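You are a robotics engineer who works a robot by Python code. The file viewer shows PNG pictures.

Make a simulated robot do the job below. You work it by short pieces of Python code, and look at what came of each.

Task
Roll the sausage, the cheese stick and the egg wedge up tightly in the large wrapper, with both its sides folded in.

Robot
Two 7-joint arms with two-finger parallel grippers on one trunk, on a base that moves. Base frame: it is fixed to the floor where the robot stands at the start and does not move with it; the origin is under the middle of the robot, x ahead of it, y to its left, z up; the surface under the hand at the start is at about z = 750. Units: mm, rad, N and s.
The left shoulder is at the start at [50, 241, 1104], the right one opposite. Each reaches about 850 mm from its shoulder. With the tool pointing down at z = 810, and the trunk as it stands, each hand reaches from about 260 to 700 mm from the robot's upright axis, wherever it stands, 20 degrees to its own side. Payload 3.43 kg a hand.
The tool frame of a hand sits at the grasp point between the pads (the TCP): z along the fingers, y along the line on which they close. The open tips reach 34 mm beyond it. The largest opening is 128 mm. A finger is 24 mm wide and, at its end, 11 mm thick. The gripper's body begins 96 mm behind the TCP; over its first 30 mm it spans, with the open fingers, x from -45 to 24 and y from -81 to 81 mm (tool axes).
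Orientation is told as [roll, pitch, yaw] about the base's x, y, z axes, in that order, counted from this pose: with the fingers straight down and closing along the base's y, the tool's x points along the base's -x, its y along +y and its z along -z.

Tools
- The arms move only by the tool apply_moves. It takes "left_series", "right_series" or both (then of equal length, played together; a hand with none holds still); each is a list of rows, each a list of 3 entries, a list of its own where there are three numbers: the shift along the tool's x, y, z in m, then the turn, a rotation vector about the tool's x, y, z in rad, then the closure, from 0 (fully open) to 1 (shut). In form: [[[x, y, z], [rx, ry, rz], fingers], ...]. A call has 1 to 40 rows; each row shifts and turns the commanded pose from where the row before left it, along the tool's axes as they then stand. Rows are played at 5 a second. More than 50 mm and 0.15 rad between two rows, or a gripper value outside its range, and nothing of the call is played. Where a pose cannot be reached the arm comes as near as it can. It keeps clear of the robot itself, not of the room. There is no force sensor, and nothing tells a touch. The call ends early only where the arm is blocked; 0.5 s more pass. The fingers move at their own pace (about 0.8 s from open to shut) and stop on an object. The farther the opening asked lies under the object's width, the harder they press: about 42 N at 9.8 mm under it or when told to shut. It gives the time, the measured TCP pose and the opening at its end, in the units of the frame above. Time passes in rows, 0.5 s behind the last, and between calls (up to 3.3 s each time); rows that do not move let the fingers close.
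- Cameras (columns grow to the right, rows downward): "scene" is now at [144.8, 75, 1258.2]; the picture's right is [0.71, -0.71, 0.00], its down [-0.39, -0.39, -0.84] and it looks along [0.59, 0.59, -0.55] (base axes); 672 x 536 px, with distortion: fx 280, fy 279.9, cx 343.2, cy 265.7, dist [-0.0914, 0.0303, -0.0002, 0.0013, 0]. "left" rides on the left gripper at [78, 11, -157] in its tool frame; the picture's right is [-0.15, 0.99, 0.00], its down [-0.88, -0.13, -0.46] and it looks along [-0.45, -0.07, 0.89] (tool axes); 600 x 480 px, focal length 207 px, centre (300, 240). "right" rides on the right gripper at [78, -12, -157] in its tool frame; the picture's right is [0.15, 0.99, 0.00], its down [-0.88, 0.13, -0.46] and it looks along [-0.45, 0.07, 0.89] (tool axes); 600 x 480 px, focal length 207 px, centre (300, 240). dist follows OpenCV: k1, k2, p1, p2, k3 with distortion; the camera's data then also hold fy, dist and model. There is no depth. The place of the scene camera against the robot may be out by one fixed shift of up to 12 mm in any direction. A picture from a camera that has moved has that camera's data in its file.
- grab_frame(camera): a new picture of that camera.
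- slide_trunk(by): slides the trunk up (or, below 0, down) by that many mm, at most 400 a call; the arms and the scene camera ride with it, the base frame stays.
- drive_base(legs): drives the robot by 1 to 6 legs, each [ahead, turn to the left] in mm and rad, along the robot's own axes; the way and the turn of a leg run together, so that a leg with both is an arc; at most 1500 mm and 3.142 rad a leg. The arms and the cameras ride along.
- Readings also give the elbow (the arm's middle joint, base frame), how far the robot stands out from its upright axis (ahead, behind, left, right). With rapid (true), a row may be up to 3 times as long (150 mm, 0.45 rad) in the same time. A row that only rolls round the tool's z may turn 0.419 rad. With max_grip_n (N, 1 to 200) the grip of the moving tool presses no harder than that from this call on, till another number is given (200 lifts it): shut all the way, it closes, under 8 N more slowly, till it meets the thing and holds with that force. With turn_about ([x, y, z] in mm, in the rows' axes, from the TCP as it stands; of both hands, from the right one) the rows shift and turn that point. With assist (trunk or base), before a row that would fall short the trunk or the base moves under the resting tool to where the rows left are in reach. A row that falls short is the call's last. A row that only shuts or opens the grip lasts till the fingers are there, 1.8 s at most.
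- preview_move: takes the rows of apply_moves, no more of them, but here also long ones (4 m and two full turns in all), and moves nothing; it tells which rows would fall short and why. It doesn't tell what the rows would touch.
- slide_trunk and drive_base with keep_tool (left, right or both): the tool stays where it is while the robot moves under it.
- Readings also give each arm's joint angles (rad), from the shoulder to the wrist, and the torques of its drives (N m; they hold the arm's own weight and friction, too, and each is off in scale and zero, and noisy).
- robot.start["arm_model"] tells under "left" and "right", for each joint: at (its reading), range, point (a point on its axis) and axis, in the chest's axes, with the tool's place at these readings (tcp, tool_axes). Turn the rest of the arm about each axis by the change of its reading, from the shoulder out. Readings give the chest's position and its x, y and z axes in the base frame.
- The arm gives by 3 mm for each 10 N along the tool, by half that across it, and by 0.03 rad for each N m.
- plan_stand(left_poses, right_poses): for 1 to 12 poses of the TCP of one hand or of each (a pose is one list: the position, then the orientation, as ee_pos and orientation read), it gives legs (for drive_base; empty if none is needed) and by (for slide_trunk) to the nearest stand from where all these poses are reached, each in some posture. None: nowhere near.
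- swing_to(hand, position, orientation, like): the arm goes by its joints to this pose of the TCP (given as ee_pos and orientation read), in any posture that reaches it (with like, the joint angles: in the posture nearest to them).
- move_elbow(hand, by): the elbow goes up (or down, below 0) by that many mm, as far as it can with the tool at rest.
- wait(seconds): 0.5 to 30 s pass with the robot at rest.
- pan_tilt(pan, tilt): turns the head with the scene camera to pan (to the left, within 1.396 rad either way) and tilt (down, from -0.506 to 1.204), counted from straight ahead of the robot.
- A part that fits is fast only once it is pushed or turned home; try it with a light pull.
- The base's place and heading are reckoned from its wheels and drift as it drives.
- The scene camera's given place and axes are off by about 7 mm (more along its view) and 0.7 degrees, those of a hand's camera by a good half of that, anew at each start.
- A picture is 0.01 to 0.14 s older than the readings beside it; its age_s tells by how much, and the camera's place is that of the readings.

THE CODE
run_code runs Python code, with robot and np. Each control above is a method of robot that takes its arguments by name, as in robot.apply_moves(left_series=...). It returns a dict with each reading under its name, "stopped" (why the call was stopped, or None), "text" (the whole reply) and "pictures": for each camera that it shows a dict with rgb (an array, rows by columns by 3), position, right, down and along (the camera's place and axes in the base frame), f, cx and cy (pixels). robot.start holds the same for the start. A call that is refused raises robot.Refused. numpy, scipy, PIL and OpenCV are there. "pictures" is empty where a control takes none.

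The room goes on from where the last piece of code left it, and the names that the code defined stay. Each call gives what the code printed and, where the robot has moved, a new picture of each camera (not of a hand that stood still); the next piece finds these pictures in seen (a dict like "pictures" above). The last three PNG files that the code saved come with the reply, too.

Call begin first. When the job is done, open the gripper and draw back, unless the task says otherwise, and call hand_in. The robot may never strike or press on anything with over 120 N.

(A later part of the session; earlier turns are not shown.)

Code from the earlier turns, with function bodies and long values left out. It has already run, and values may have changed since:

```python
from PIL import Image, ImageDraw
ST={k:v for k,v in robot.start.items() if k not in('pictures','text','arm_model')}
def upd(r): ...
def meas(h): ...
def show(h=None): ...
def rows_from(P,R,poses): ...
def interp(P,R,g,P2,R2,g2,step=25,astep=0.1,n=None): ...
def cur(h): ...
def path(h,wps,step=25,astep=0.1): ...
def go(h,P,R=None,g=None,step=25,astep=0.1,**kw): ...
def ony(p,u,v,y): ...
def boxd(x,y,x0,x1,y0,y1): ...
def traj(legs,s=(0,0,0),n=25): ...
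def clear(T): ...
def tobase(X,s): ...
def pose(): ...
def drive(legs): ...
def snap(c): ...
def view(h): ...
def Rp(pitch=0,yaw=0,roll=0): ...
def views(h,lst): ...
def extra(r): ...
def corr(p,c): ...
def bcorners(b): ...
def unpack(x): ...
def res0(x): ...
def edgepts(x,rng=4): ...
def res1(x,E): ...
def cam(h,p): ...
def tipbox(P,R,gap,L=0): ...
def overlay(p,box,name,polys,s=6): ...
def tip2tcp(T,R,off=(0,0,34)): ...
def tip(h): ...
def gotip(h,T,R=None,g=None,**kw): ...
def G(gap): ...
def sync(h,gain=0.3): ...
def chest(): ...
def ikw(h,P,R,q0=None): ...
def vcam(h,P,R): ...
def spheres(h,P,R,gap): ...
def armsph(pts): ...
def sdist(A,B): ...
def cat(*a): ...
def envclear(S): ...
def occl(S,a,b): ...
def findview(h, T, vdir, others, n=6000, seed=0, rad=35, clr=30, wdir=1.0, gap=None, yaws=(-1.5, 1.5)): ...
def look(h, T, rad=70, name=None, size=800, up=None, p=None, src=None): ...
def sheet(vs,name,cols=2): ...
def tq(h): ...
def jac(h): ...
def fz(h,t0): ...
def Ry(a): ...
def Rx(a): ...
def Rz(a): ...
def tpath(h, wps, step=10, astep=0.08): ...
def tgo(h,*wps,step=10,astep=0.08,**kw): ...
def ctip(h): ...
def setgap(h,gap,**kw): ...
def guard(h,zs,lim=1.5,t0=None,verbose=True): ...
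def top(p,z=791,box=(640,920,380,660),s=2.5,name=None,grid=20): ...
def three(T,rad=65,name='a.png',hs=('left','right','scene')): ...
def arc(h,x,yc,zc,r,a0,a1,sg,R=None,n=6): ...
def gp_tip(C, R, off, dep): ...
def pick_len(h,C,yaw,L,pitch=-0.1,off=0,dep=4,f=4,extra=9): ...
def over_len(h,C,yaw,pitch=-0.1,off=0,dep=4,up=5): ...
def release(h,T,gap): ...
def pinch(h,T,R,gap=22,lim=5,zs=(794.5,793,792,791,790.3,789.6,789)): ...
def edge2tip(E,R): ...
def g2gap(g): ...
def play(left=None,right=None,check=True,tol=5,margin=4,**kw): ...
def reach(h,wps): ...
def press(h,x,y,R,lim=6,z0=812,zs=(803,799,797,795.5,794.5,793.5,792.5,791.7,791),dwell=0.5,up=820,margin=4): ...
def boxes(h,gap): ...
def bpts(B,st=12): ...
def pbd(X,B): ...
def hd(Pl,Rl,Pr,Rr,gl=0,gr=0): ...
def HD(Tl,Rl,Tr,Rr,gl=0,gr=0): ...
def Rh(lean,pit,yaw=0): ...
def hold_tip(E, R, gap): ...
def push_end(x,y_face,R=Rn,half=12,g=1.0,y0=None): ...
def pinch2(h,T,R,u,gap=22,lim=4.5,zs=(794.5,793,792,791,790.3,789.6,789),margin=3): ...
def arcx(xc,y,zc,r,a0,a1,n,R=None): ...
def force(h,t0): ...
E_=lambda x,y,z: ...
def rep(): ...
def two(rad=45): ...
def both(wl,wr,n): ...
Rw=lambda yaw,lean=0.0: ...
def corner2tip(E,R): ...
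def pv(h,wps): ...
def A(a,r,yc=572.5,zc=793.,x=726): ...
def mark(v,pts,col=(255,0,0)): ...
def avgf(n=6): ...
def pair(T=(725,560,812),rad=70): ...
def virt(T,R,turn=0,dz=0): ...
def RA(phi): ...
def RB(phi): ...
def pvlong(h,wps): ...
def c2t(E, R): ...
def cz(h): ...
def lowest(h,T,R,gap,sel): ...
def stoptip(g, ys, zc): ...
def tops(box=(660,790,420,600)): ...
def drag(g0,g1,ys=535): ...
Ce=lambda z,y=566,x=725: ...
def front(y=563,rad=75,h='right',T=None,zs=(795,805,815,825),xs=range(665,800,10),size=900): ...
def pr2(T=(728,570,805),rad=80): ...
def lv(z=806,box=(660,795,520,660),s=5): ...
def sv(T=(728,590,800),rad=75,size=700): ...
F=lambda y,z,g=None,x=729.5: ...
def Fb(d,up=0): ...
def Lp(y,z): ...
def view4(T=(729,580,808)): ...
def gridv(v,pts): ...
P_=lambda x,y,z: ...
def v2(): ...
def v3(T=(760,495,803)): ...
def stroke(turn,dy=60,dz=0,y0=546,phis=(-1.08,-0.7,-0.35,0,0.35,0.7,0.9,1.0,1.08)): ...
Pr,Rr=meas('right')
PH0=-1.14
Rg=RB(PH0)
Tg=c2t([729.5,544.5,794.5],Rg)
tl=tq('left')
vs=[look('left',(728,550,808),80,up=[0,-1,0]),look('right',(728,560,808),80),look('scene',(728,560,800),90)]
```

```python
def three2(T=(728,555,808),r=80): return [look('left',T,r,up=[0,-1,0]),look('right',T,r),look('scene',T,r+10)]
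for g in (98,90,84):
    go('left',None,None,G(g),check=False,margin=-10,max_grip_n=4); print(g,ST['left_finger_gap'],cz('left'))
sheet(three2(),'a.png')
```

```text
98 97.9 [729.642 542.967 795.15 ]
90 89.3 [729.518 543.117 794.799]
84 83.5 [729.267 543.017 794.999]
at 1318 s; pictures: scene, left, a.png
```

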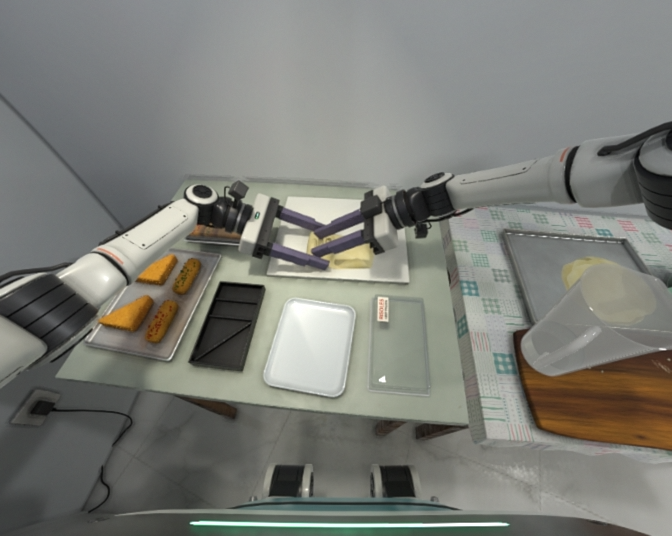

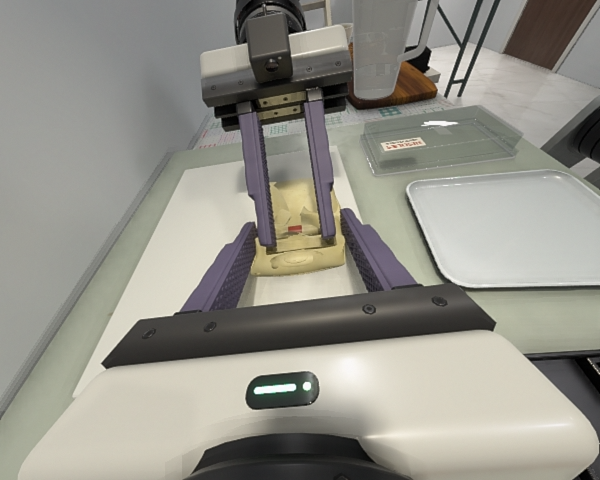

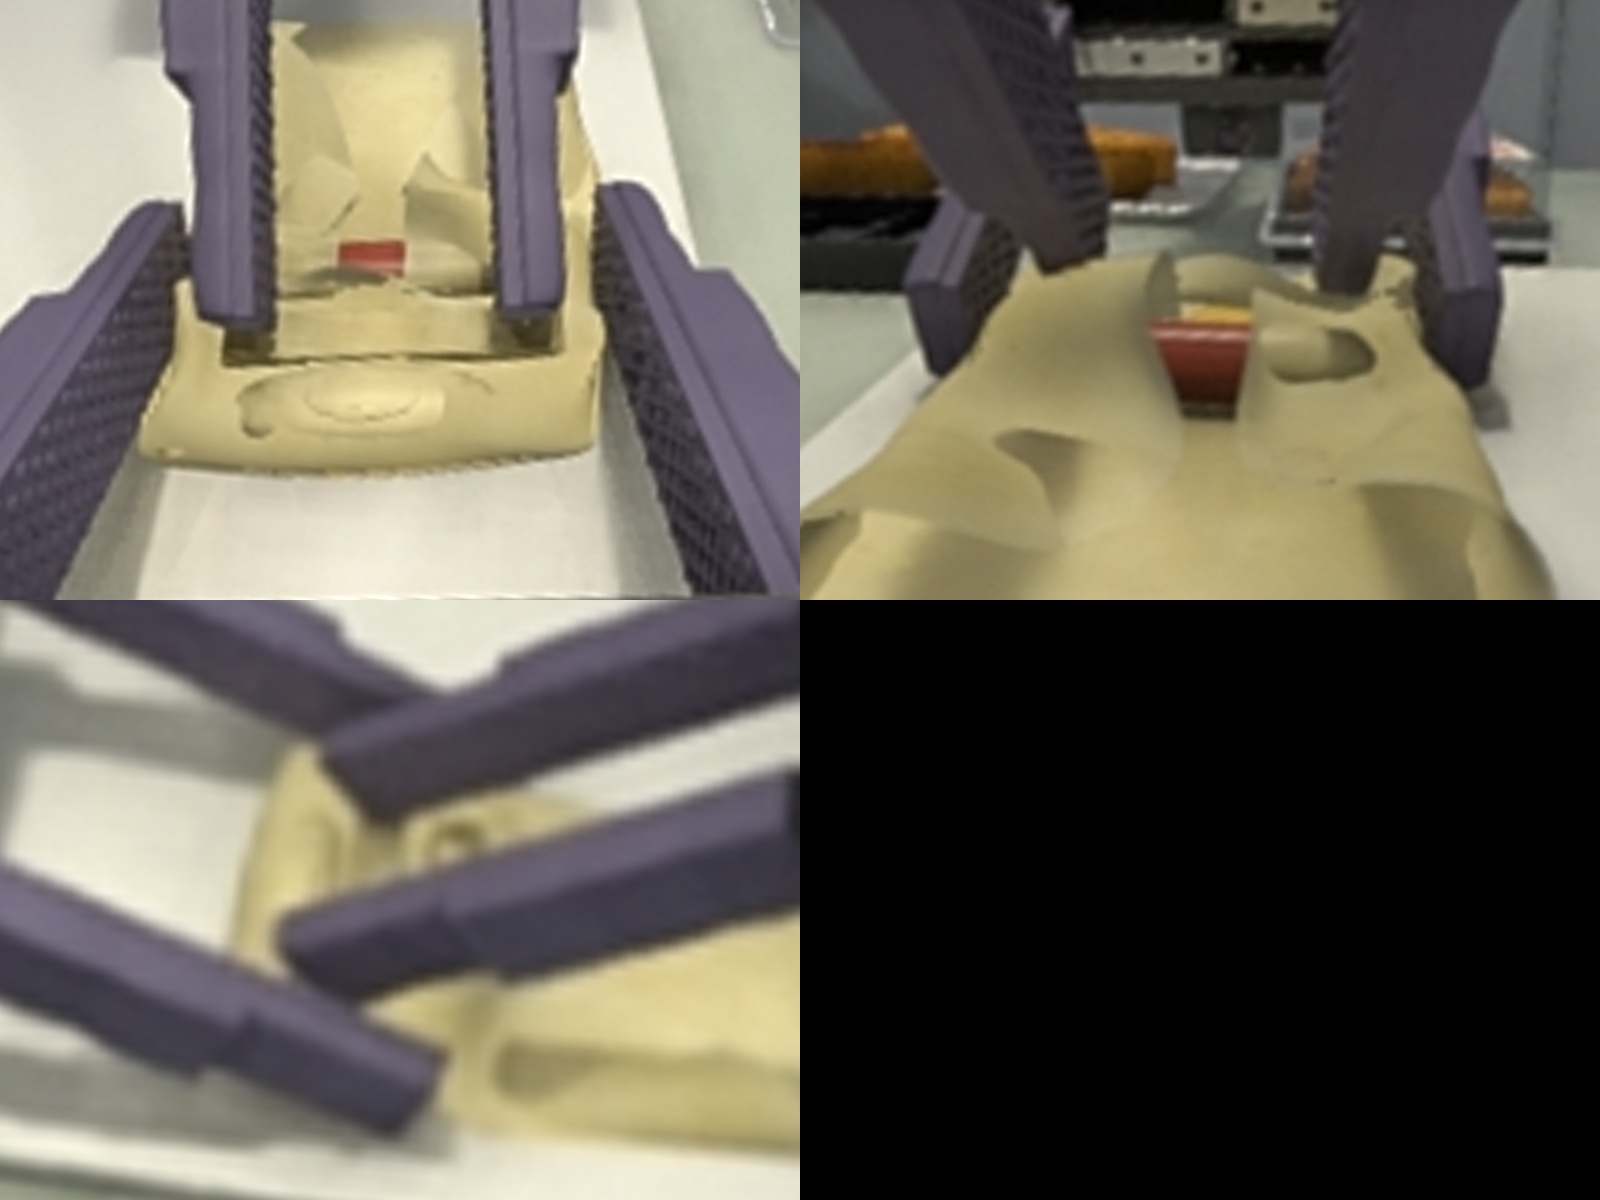

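```python
go('left',None,None,G(78),check=False,margin=-10,max_grip_n=4); print(ST['left_finger_gap'],cz('left'),cz('right'))
go('left',None,None,G(68),check=False,margin=-10,max_grip_n=4); upd(robot.wait(seconds=0.5)); print(ST['left_finger_gap'],cz('left'),cz('right'))
sheet(three2(),'a.png')
```

```text
77.2 [729.501 543.117 794.699] [729.653 562.983 807.576]
73.2 [729.918 543.217 795.099] [729.821 562.883 807.677]
at 1321 s; pictures: scene, left, a.png
```

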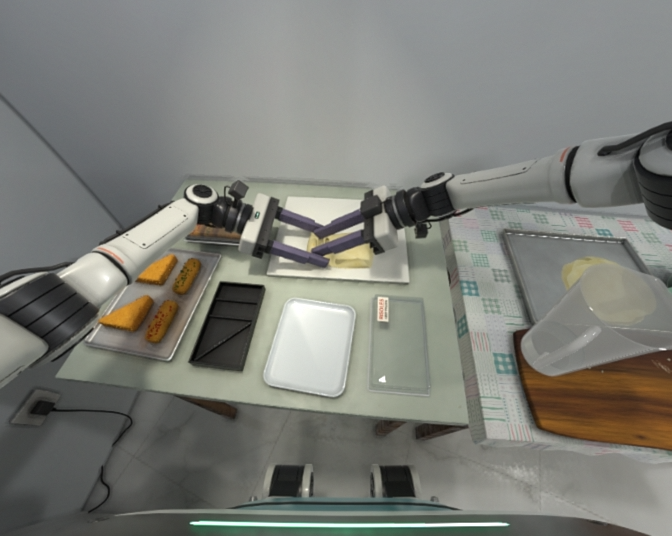

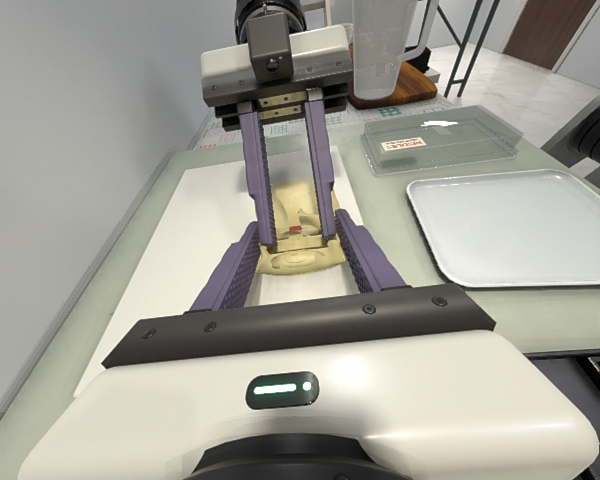

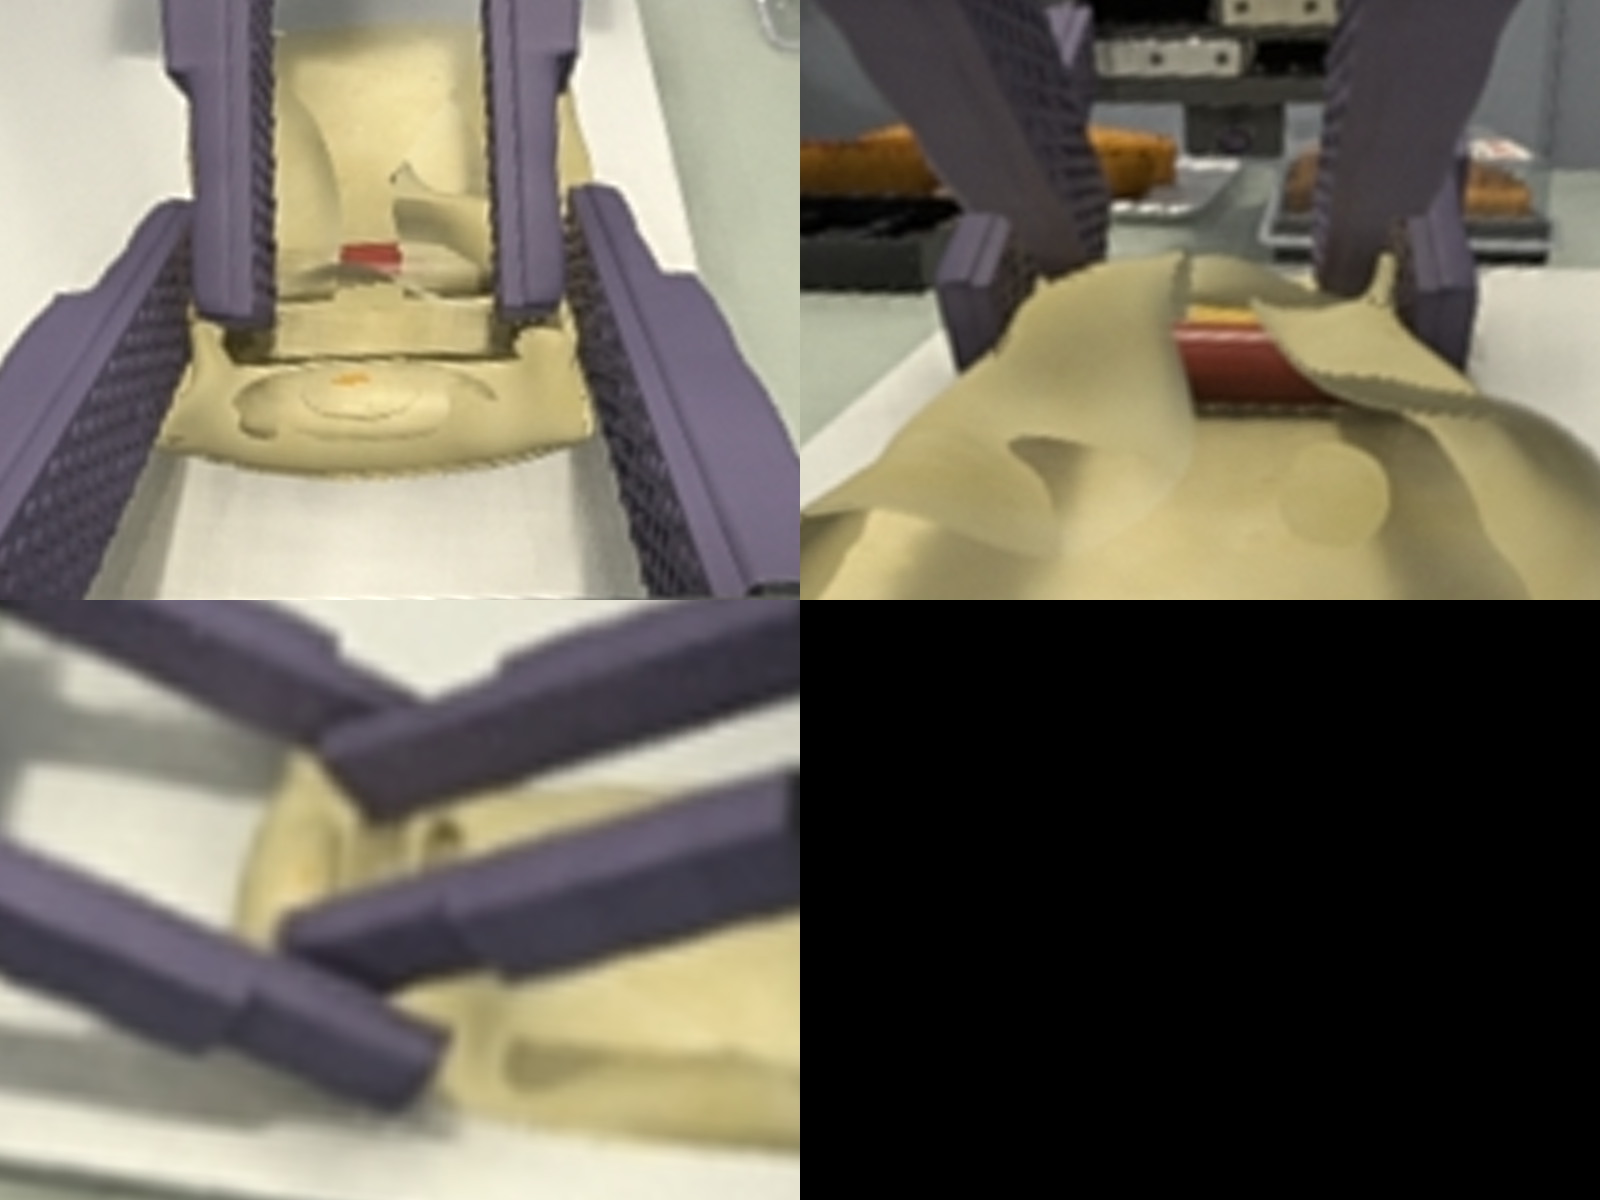

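```python
pr=cam('right',snap('right')); Image.fromarray(pr['rgb']).resize((1200,960),Image.BICUBIC).save('a.png')
sheet([look('left',(728,490,800),80,up=[0,-1,0]),look('scene',(728,500,800),90)],'b.png')
```

```text
at 1321 s; pictures: a.png, b.png
```

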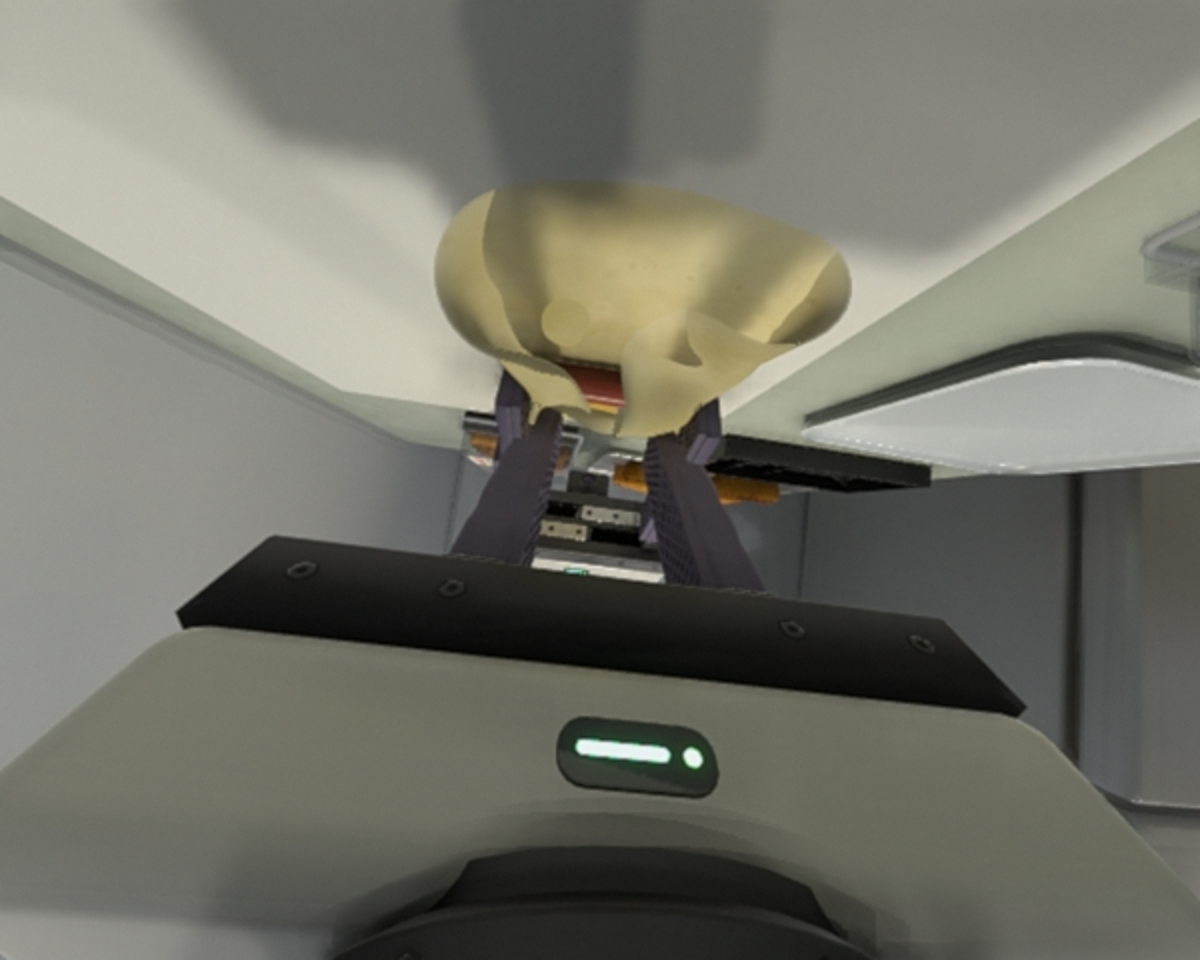

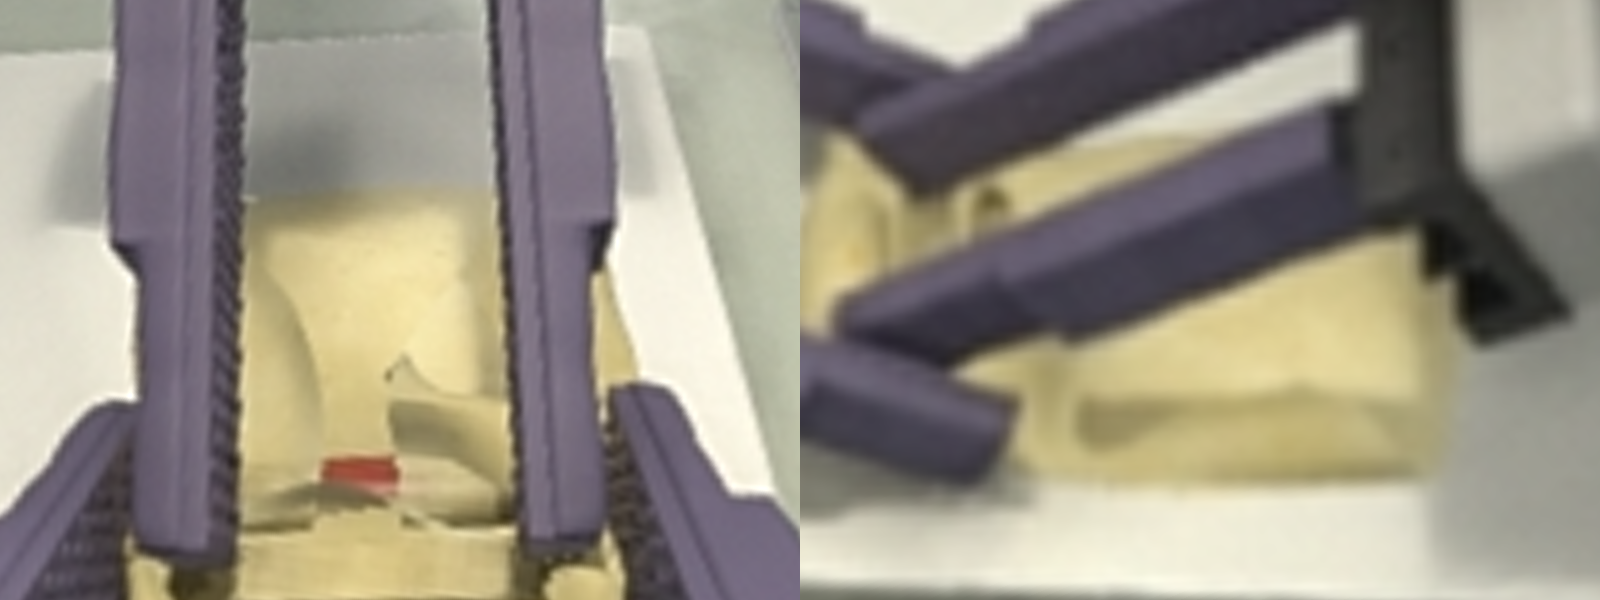

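```python
ims=[]
for z in (812,818):
    tgo('right',P_(728.3,562,z),step=2,margin=-10,check=False,tol=8); print(cz('right'),ST['left_finger_gap'])
    ims+=three2()[:2]
sheet(ims,'a.png')
```

```text
[729.641 562.055 811.154] 73.8
[730.199 562.455 817.154] 73.8
at 1324 s; pictures: scene, right, a.png
```

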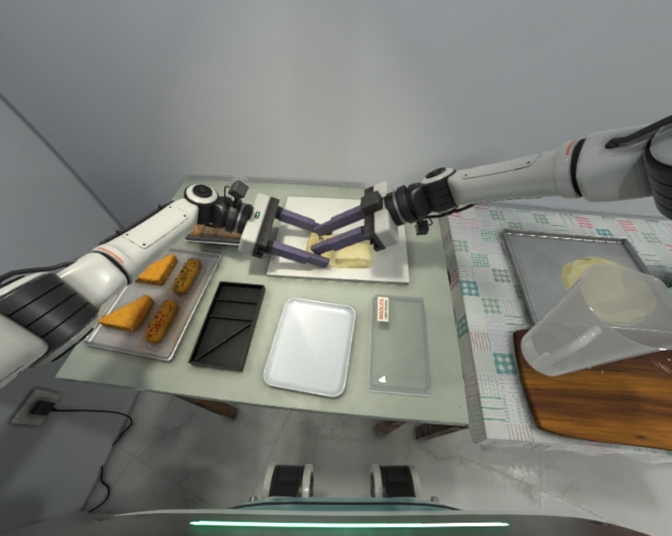

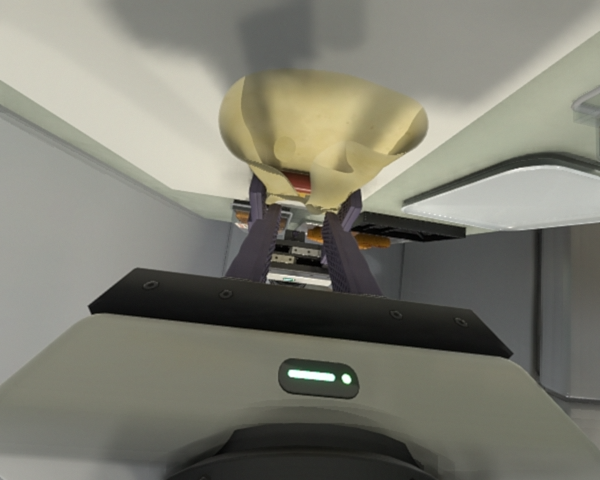

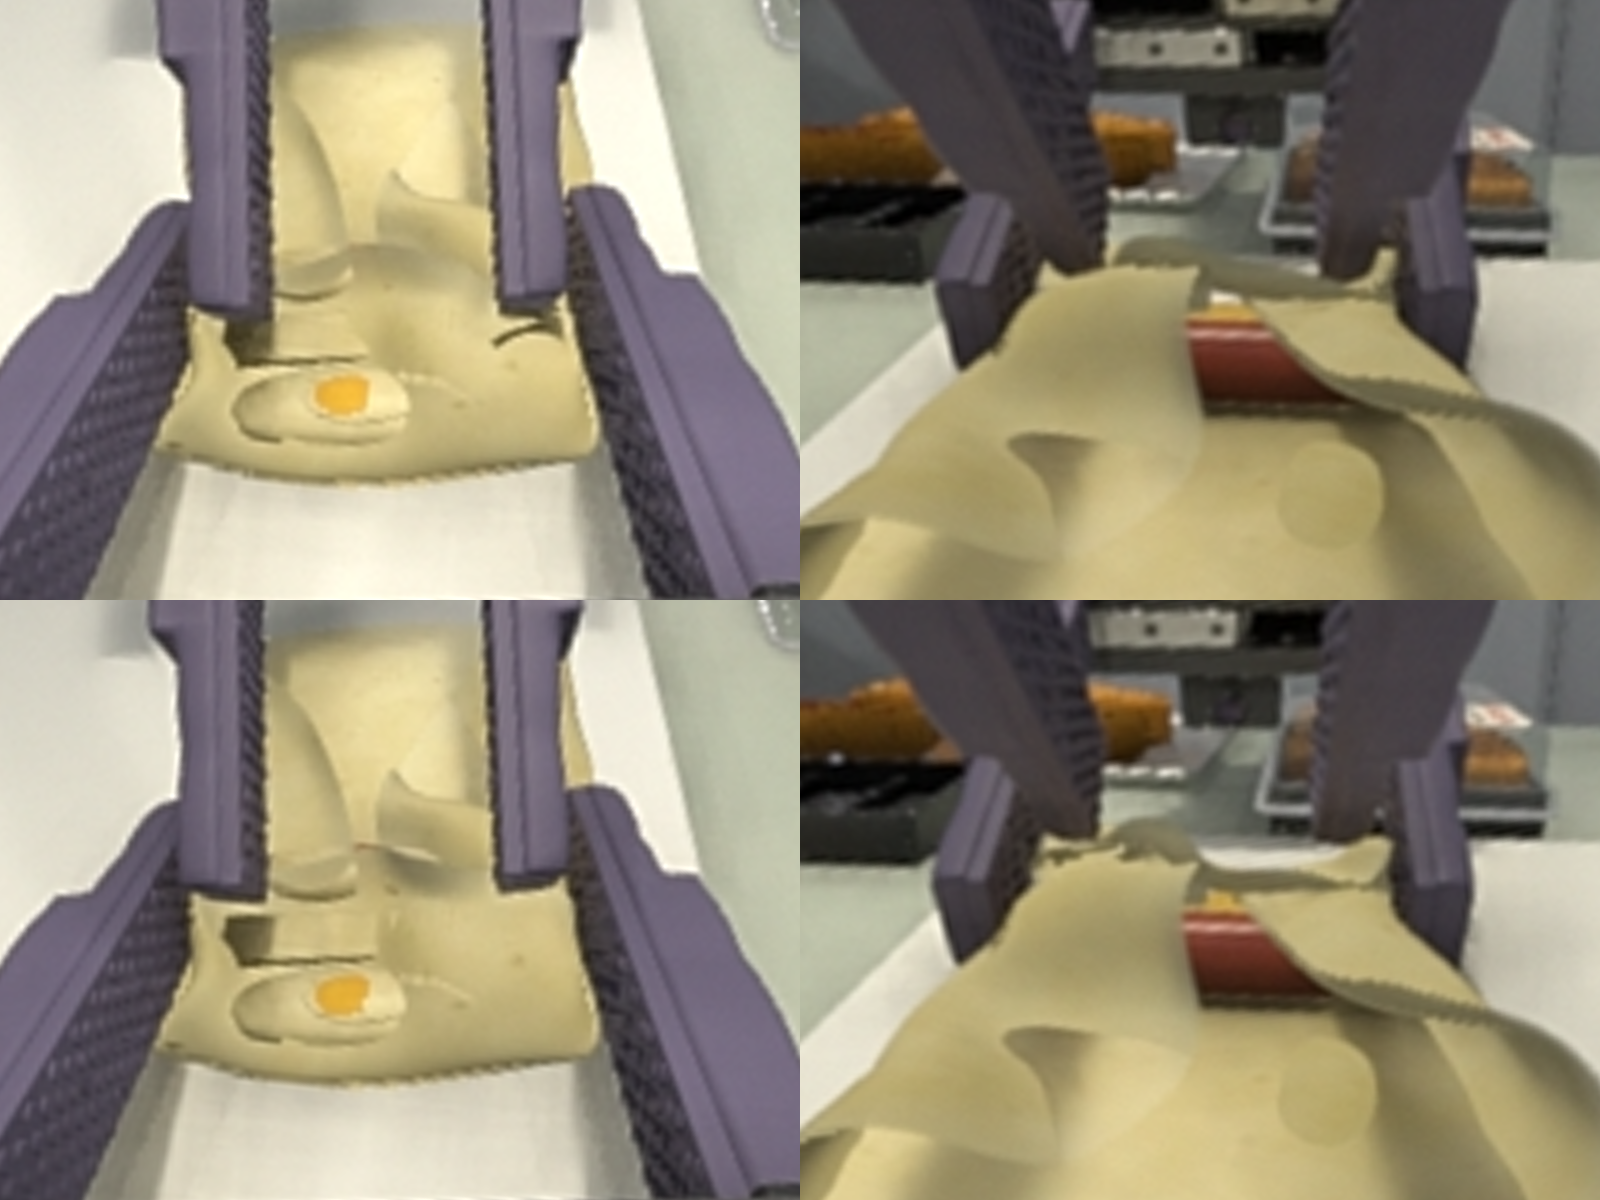

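```python
tgo('right',P_(729,560,832),P_(729,545,850),step=3,margin=-10,check=False,tol=8)
tgo('right',P_(729,440,870),step=15,margin=-10); print(cz('right'),ST['left_finger_gap'])
sheet([look('left',(728,520,803),90,up=[0,-1,0]),look('right',(728,510,803),80),look('scene',(728,520,800),90)],'a.png')
```

```text
[729.431 438.755 868.454] 73.8
at 1329 s; pictures: scene, right, a.png
```

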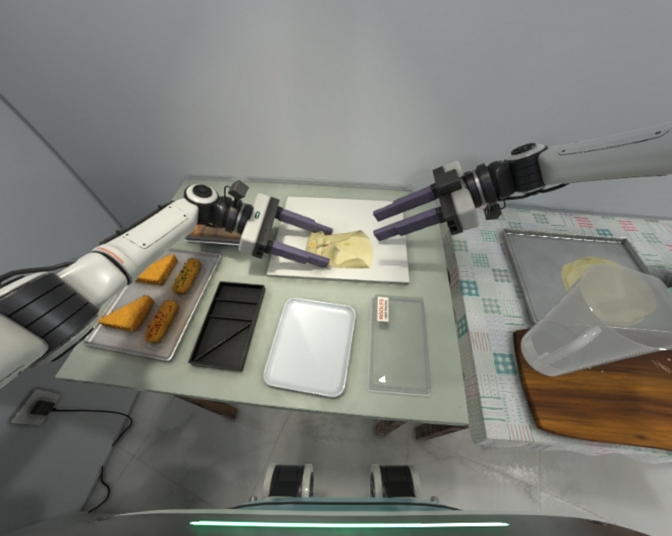

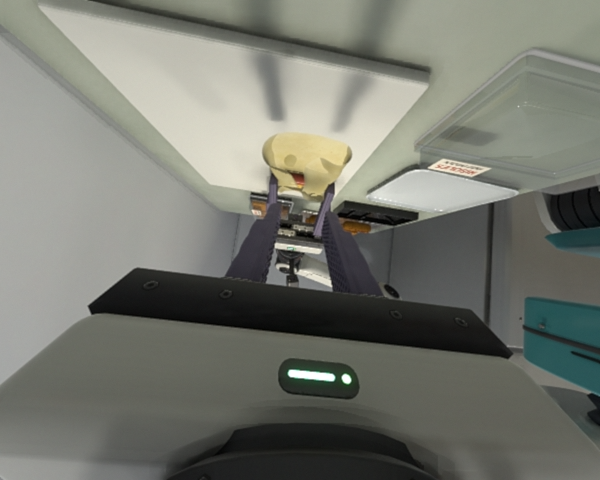

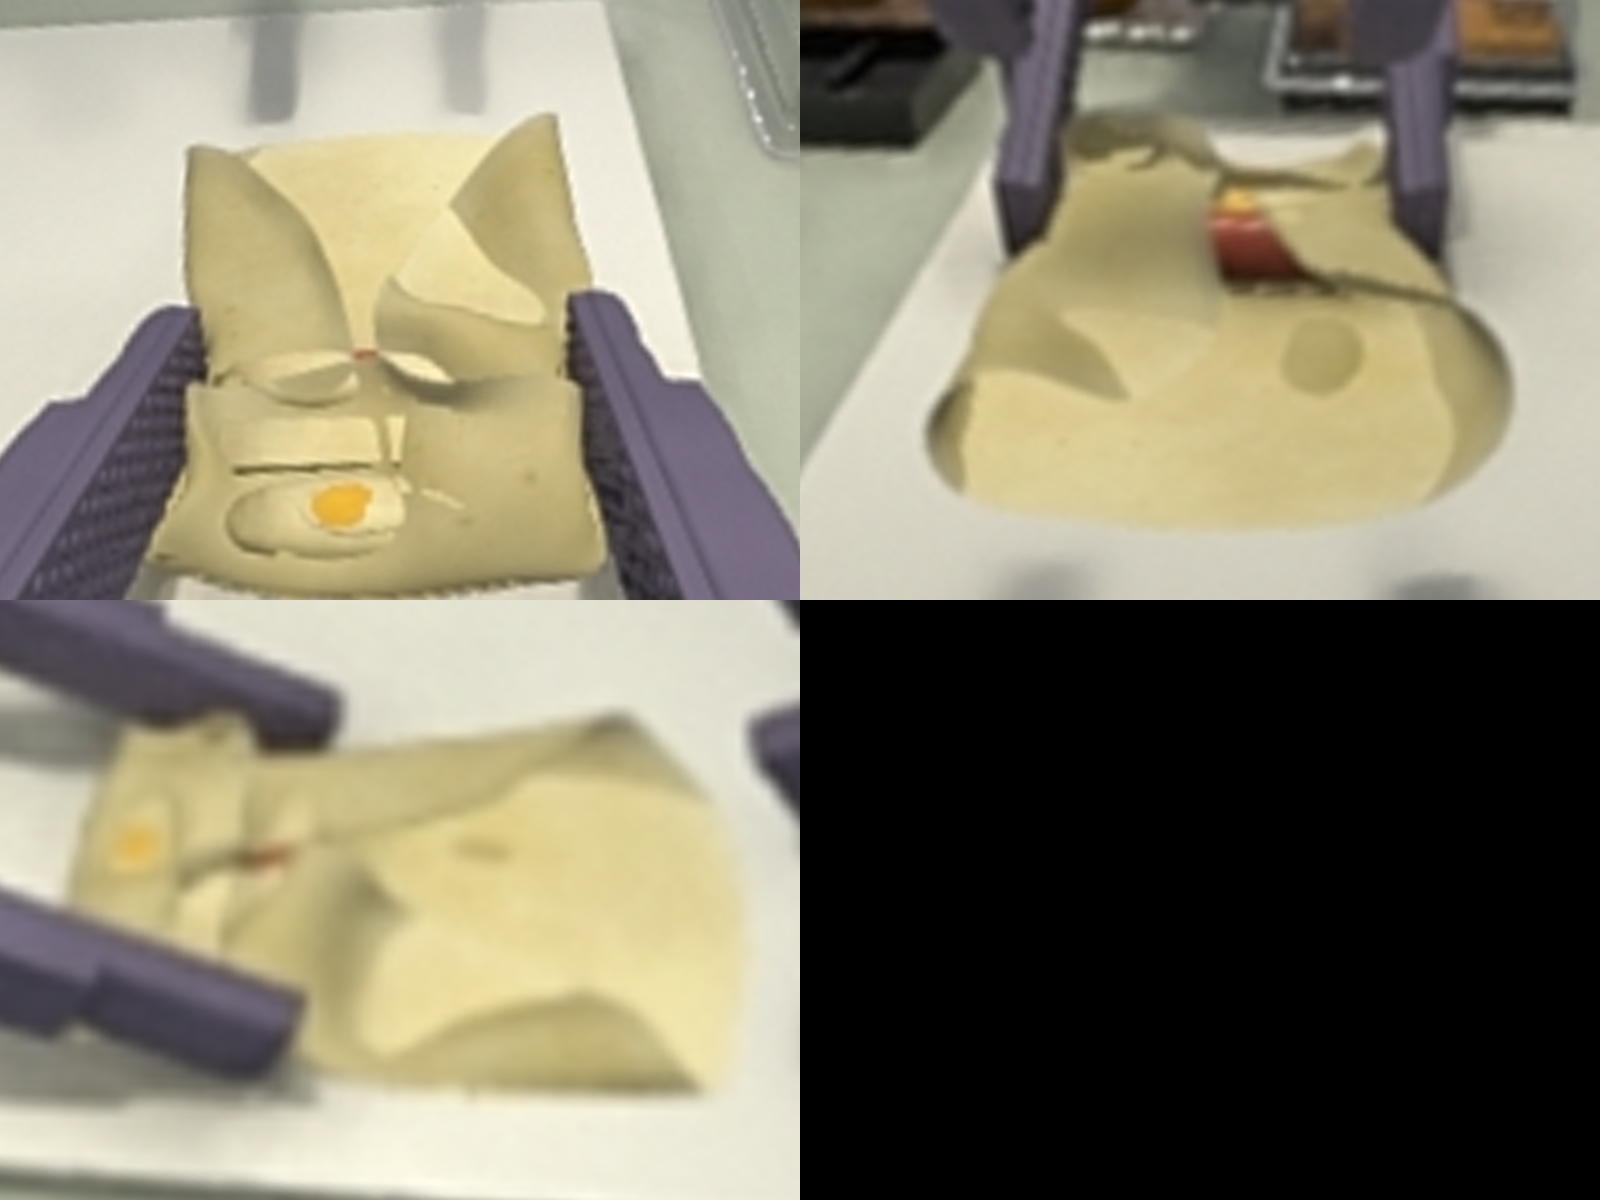

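```python
Pl,Rl=cur('left'); Tl=ctip('left'); S0=np.array([729.5,545.5,801.])
Tm=tip('left'); print(Tl,Tm)
SL=meas('left')[1].T@(S0-Tm)   # sausage centre in tool axes from the tip
print(SL)
def rollpose(phi,Sy,Sx=729.5,zmin=794.6,Sz=801.0,yaw=0):
    R=Rz(yaw)@RB(phi); T=np.array([Sx,Sy,Sz])-R@SL
    low=T[2]-12*abs(R[2,0]); T[2]+=max(0,zmin-low); return (T,R)
print(rollpose(PH0,545.5))
w=[rollpose(p,546.5) for p in np.linspace(PH0,-0.53,9)[1:]]
tgo('left',*w,step=5,astep=0.08,margin=10); print(cz('left'),ST['left_finger_gap'],ST['left_orientation'])
sheet([look('left',(728,530,808),80,up=[0,-1,0]),look('right',(728,530,808),70),look('scene',(728,530,805),80)],'a.png')
```

```text
[729.5   539.489 804.904] [729.477 538.035 805.64 ]
[-7.343  0.034 -4.831]
(array([729.534, 538.044, 805.655]), array([[-0.   , -1.   ,  0.   ],
       [-0.418,  0.   , -0.909],
       [ 0.909, -0.   , -0.418]]))
[729.808 548.643 795.864] 73.9 [0.0, 0.525, 1.572]
at 1331 s; pictures: scene, left, a.png
```

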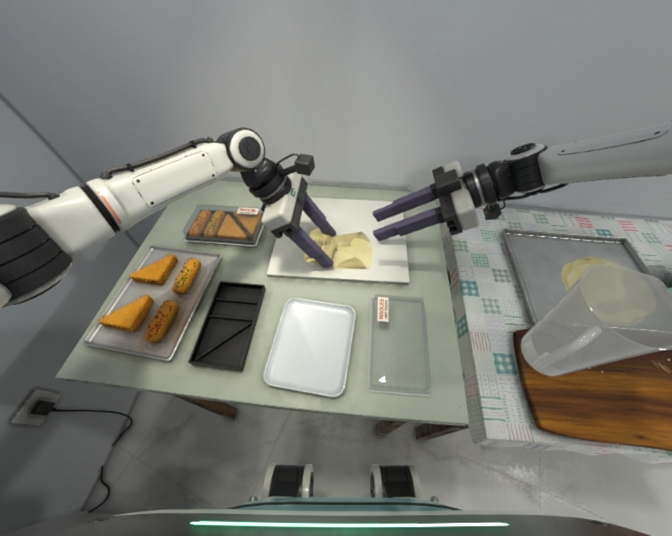

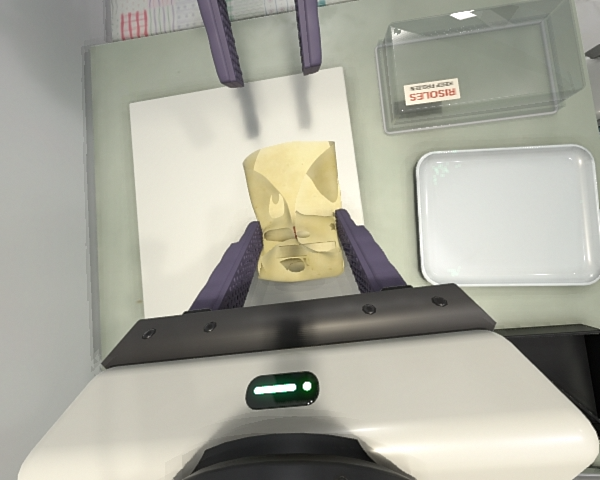

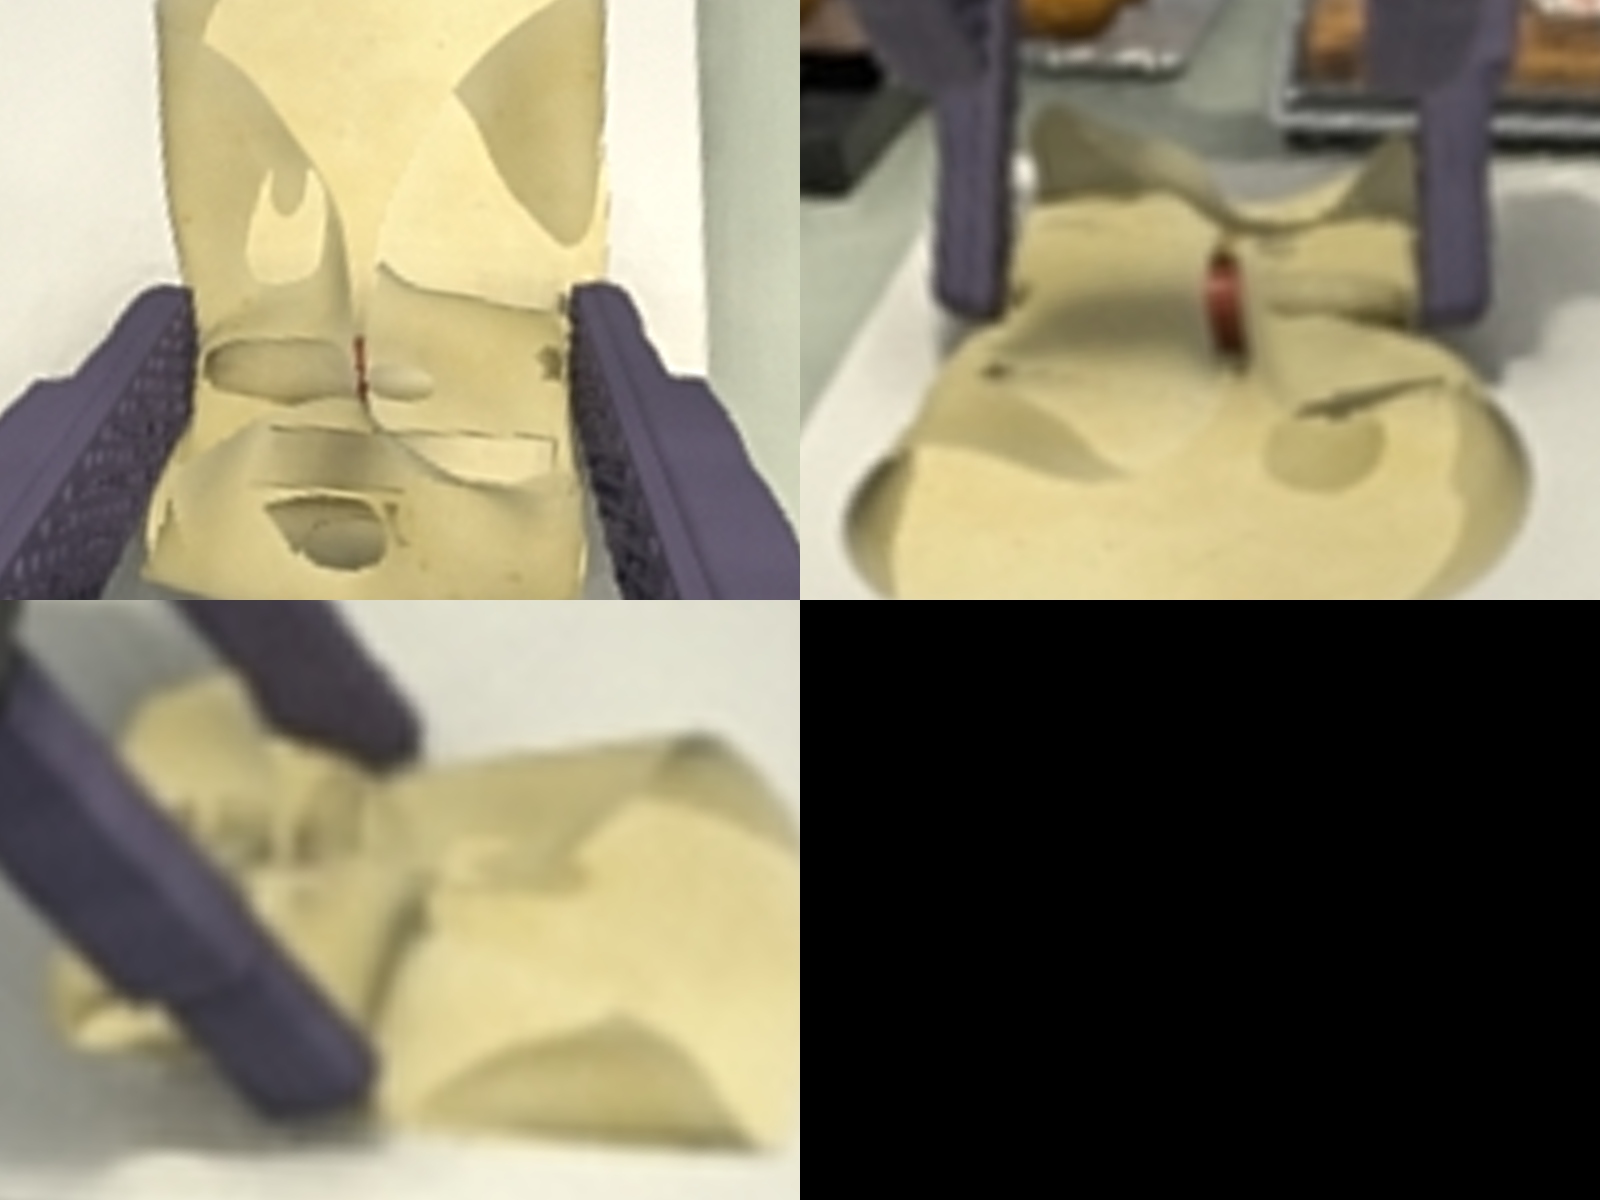

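```python
a=look('left',(728,565,805),60,up=[0,-1,0],size=1000); Image.fromarray(a['rgb']).save('a.png')
b=look('scene',(728,565,805),60,size=1000); mark(b,[[690,586,793],[690,586,800],[690,580,812],[690,575,822]]).save('b.png')
c=look('right',(728,560,810),55,size=1000); mark(c,[[729,545,808],[729,560,808],[729,560,818],[729,560,828],[700,560,828],[760,560,828]]).save('c.png')
```

```text
at 1331 s; pictures: a.png, b.png, c.png
```

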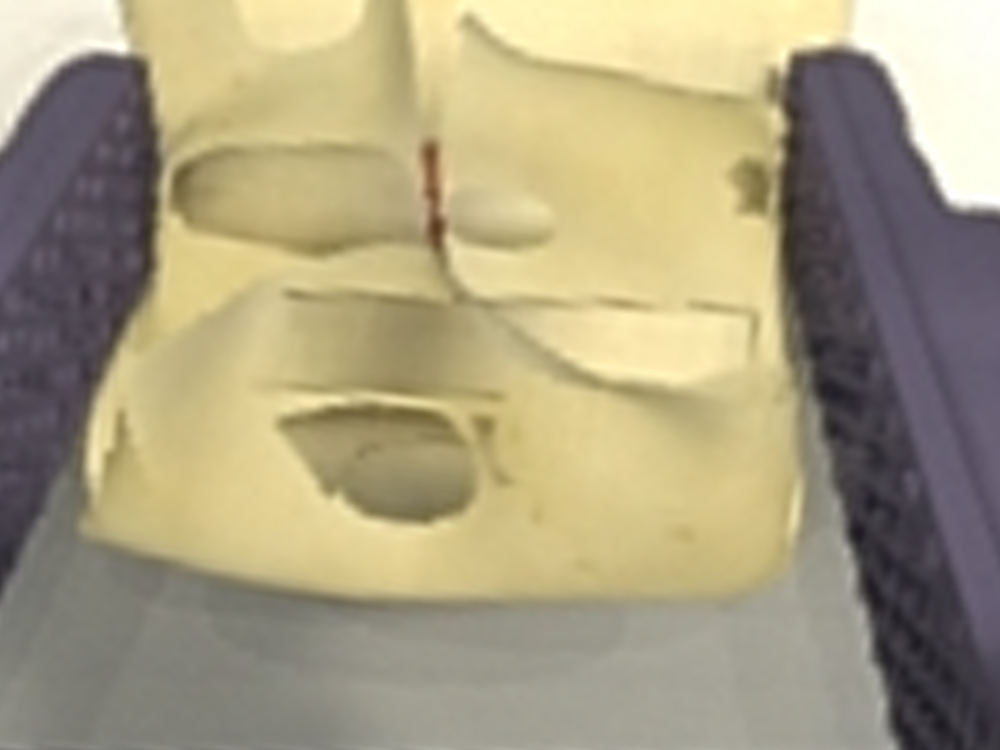

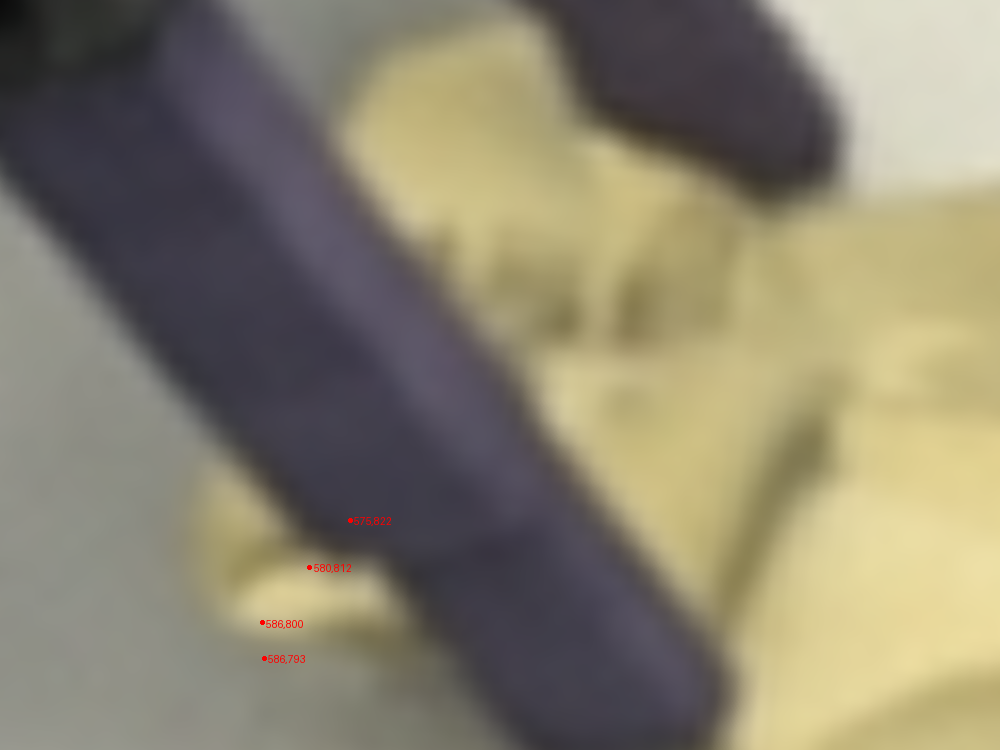

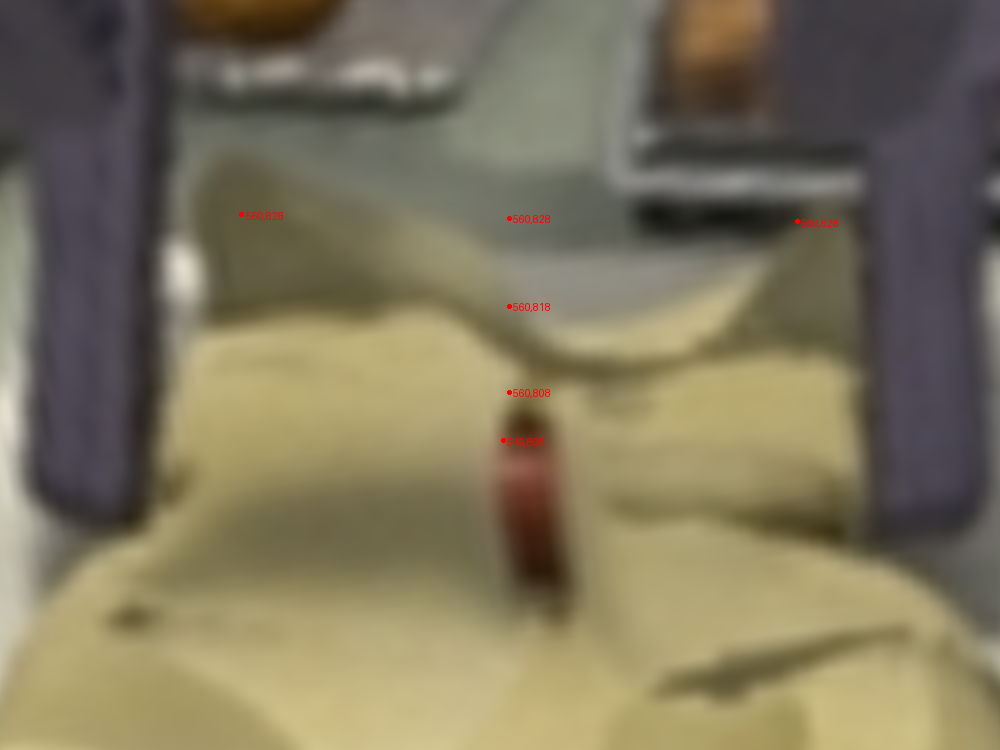

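```python
w=[rollpose(p,546.0) for p in np.linspace(-0.53,-1.05,8)[1:]]
tgo('left',*w,step=5,astep=0.08,margin=10); print(cz('left'),ST['left_finger_gap'],ST['left_orientation'])
tgo('right',(*P_(731,520,860),G(18)),(*P_(731,574,845),G(18)),step=12,margin=3,max_grip_n=200); print(cz('right'),ST['right_finger_gap'])
sheet(three2((728,560,808),70),'a.png')
```

```text
[729.015 542.533 795.227] 73.9 [-0.006, 1.048, 1.567]
[731.928 574.726 843.432] 17.6
at 1336 s; pictures: scene, right, left, a.png
```

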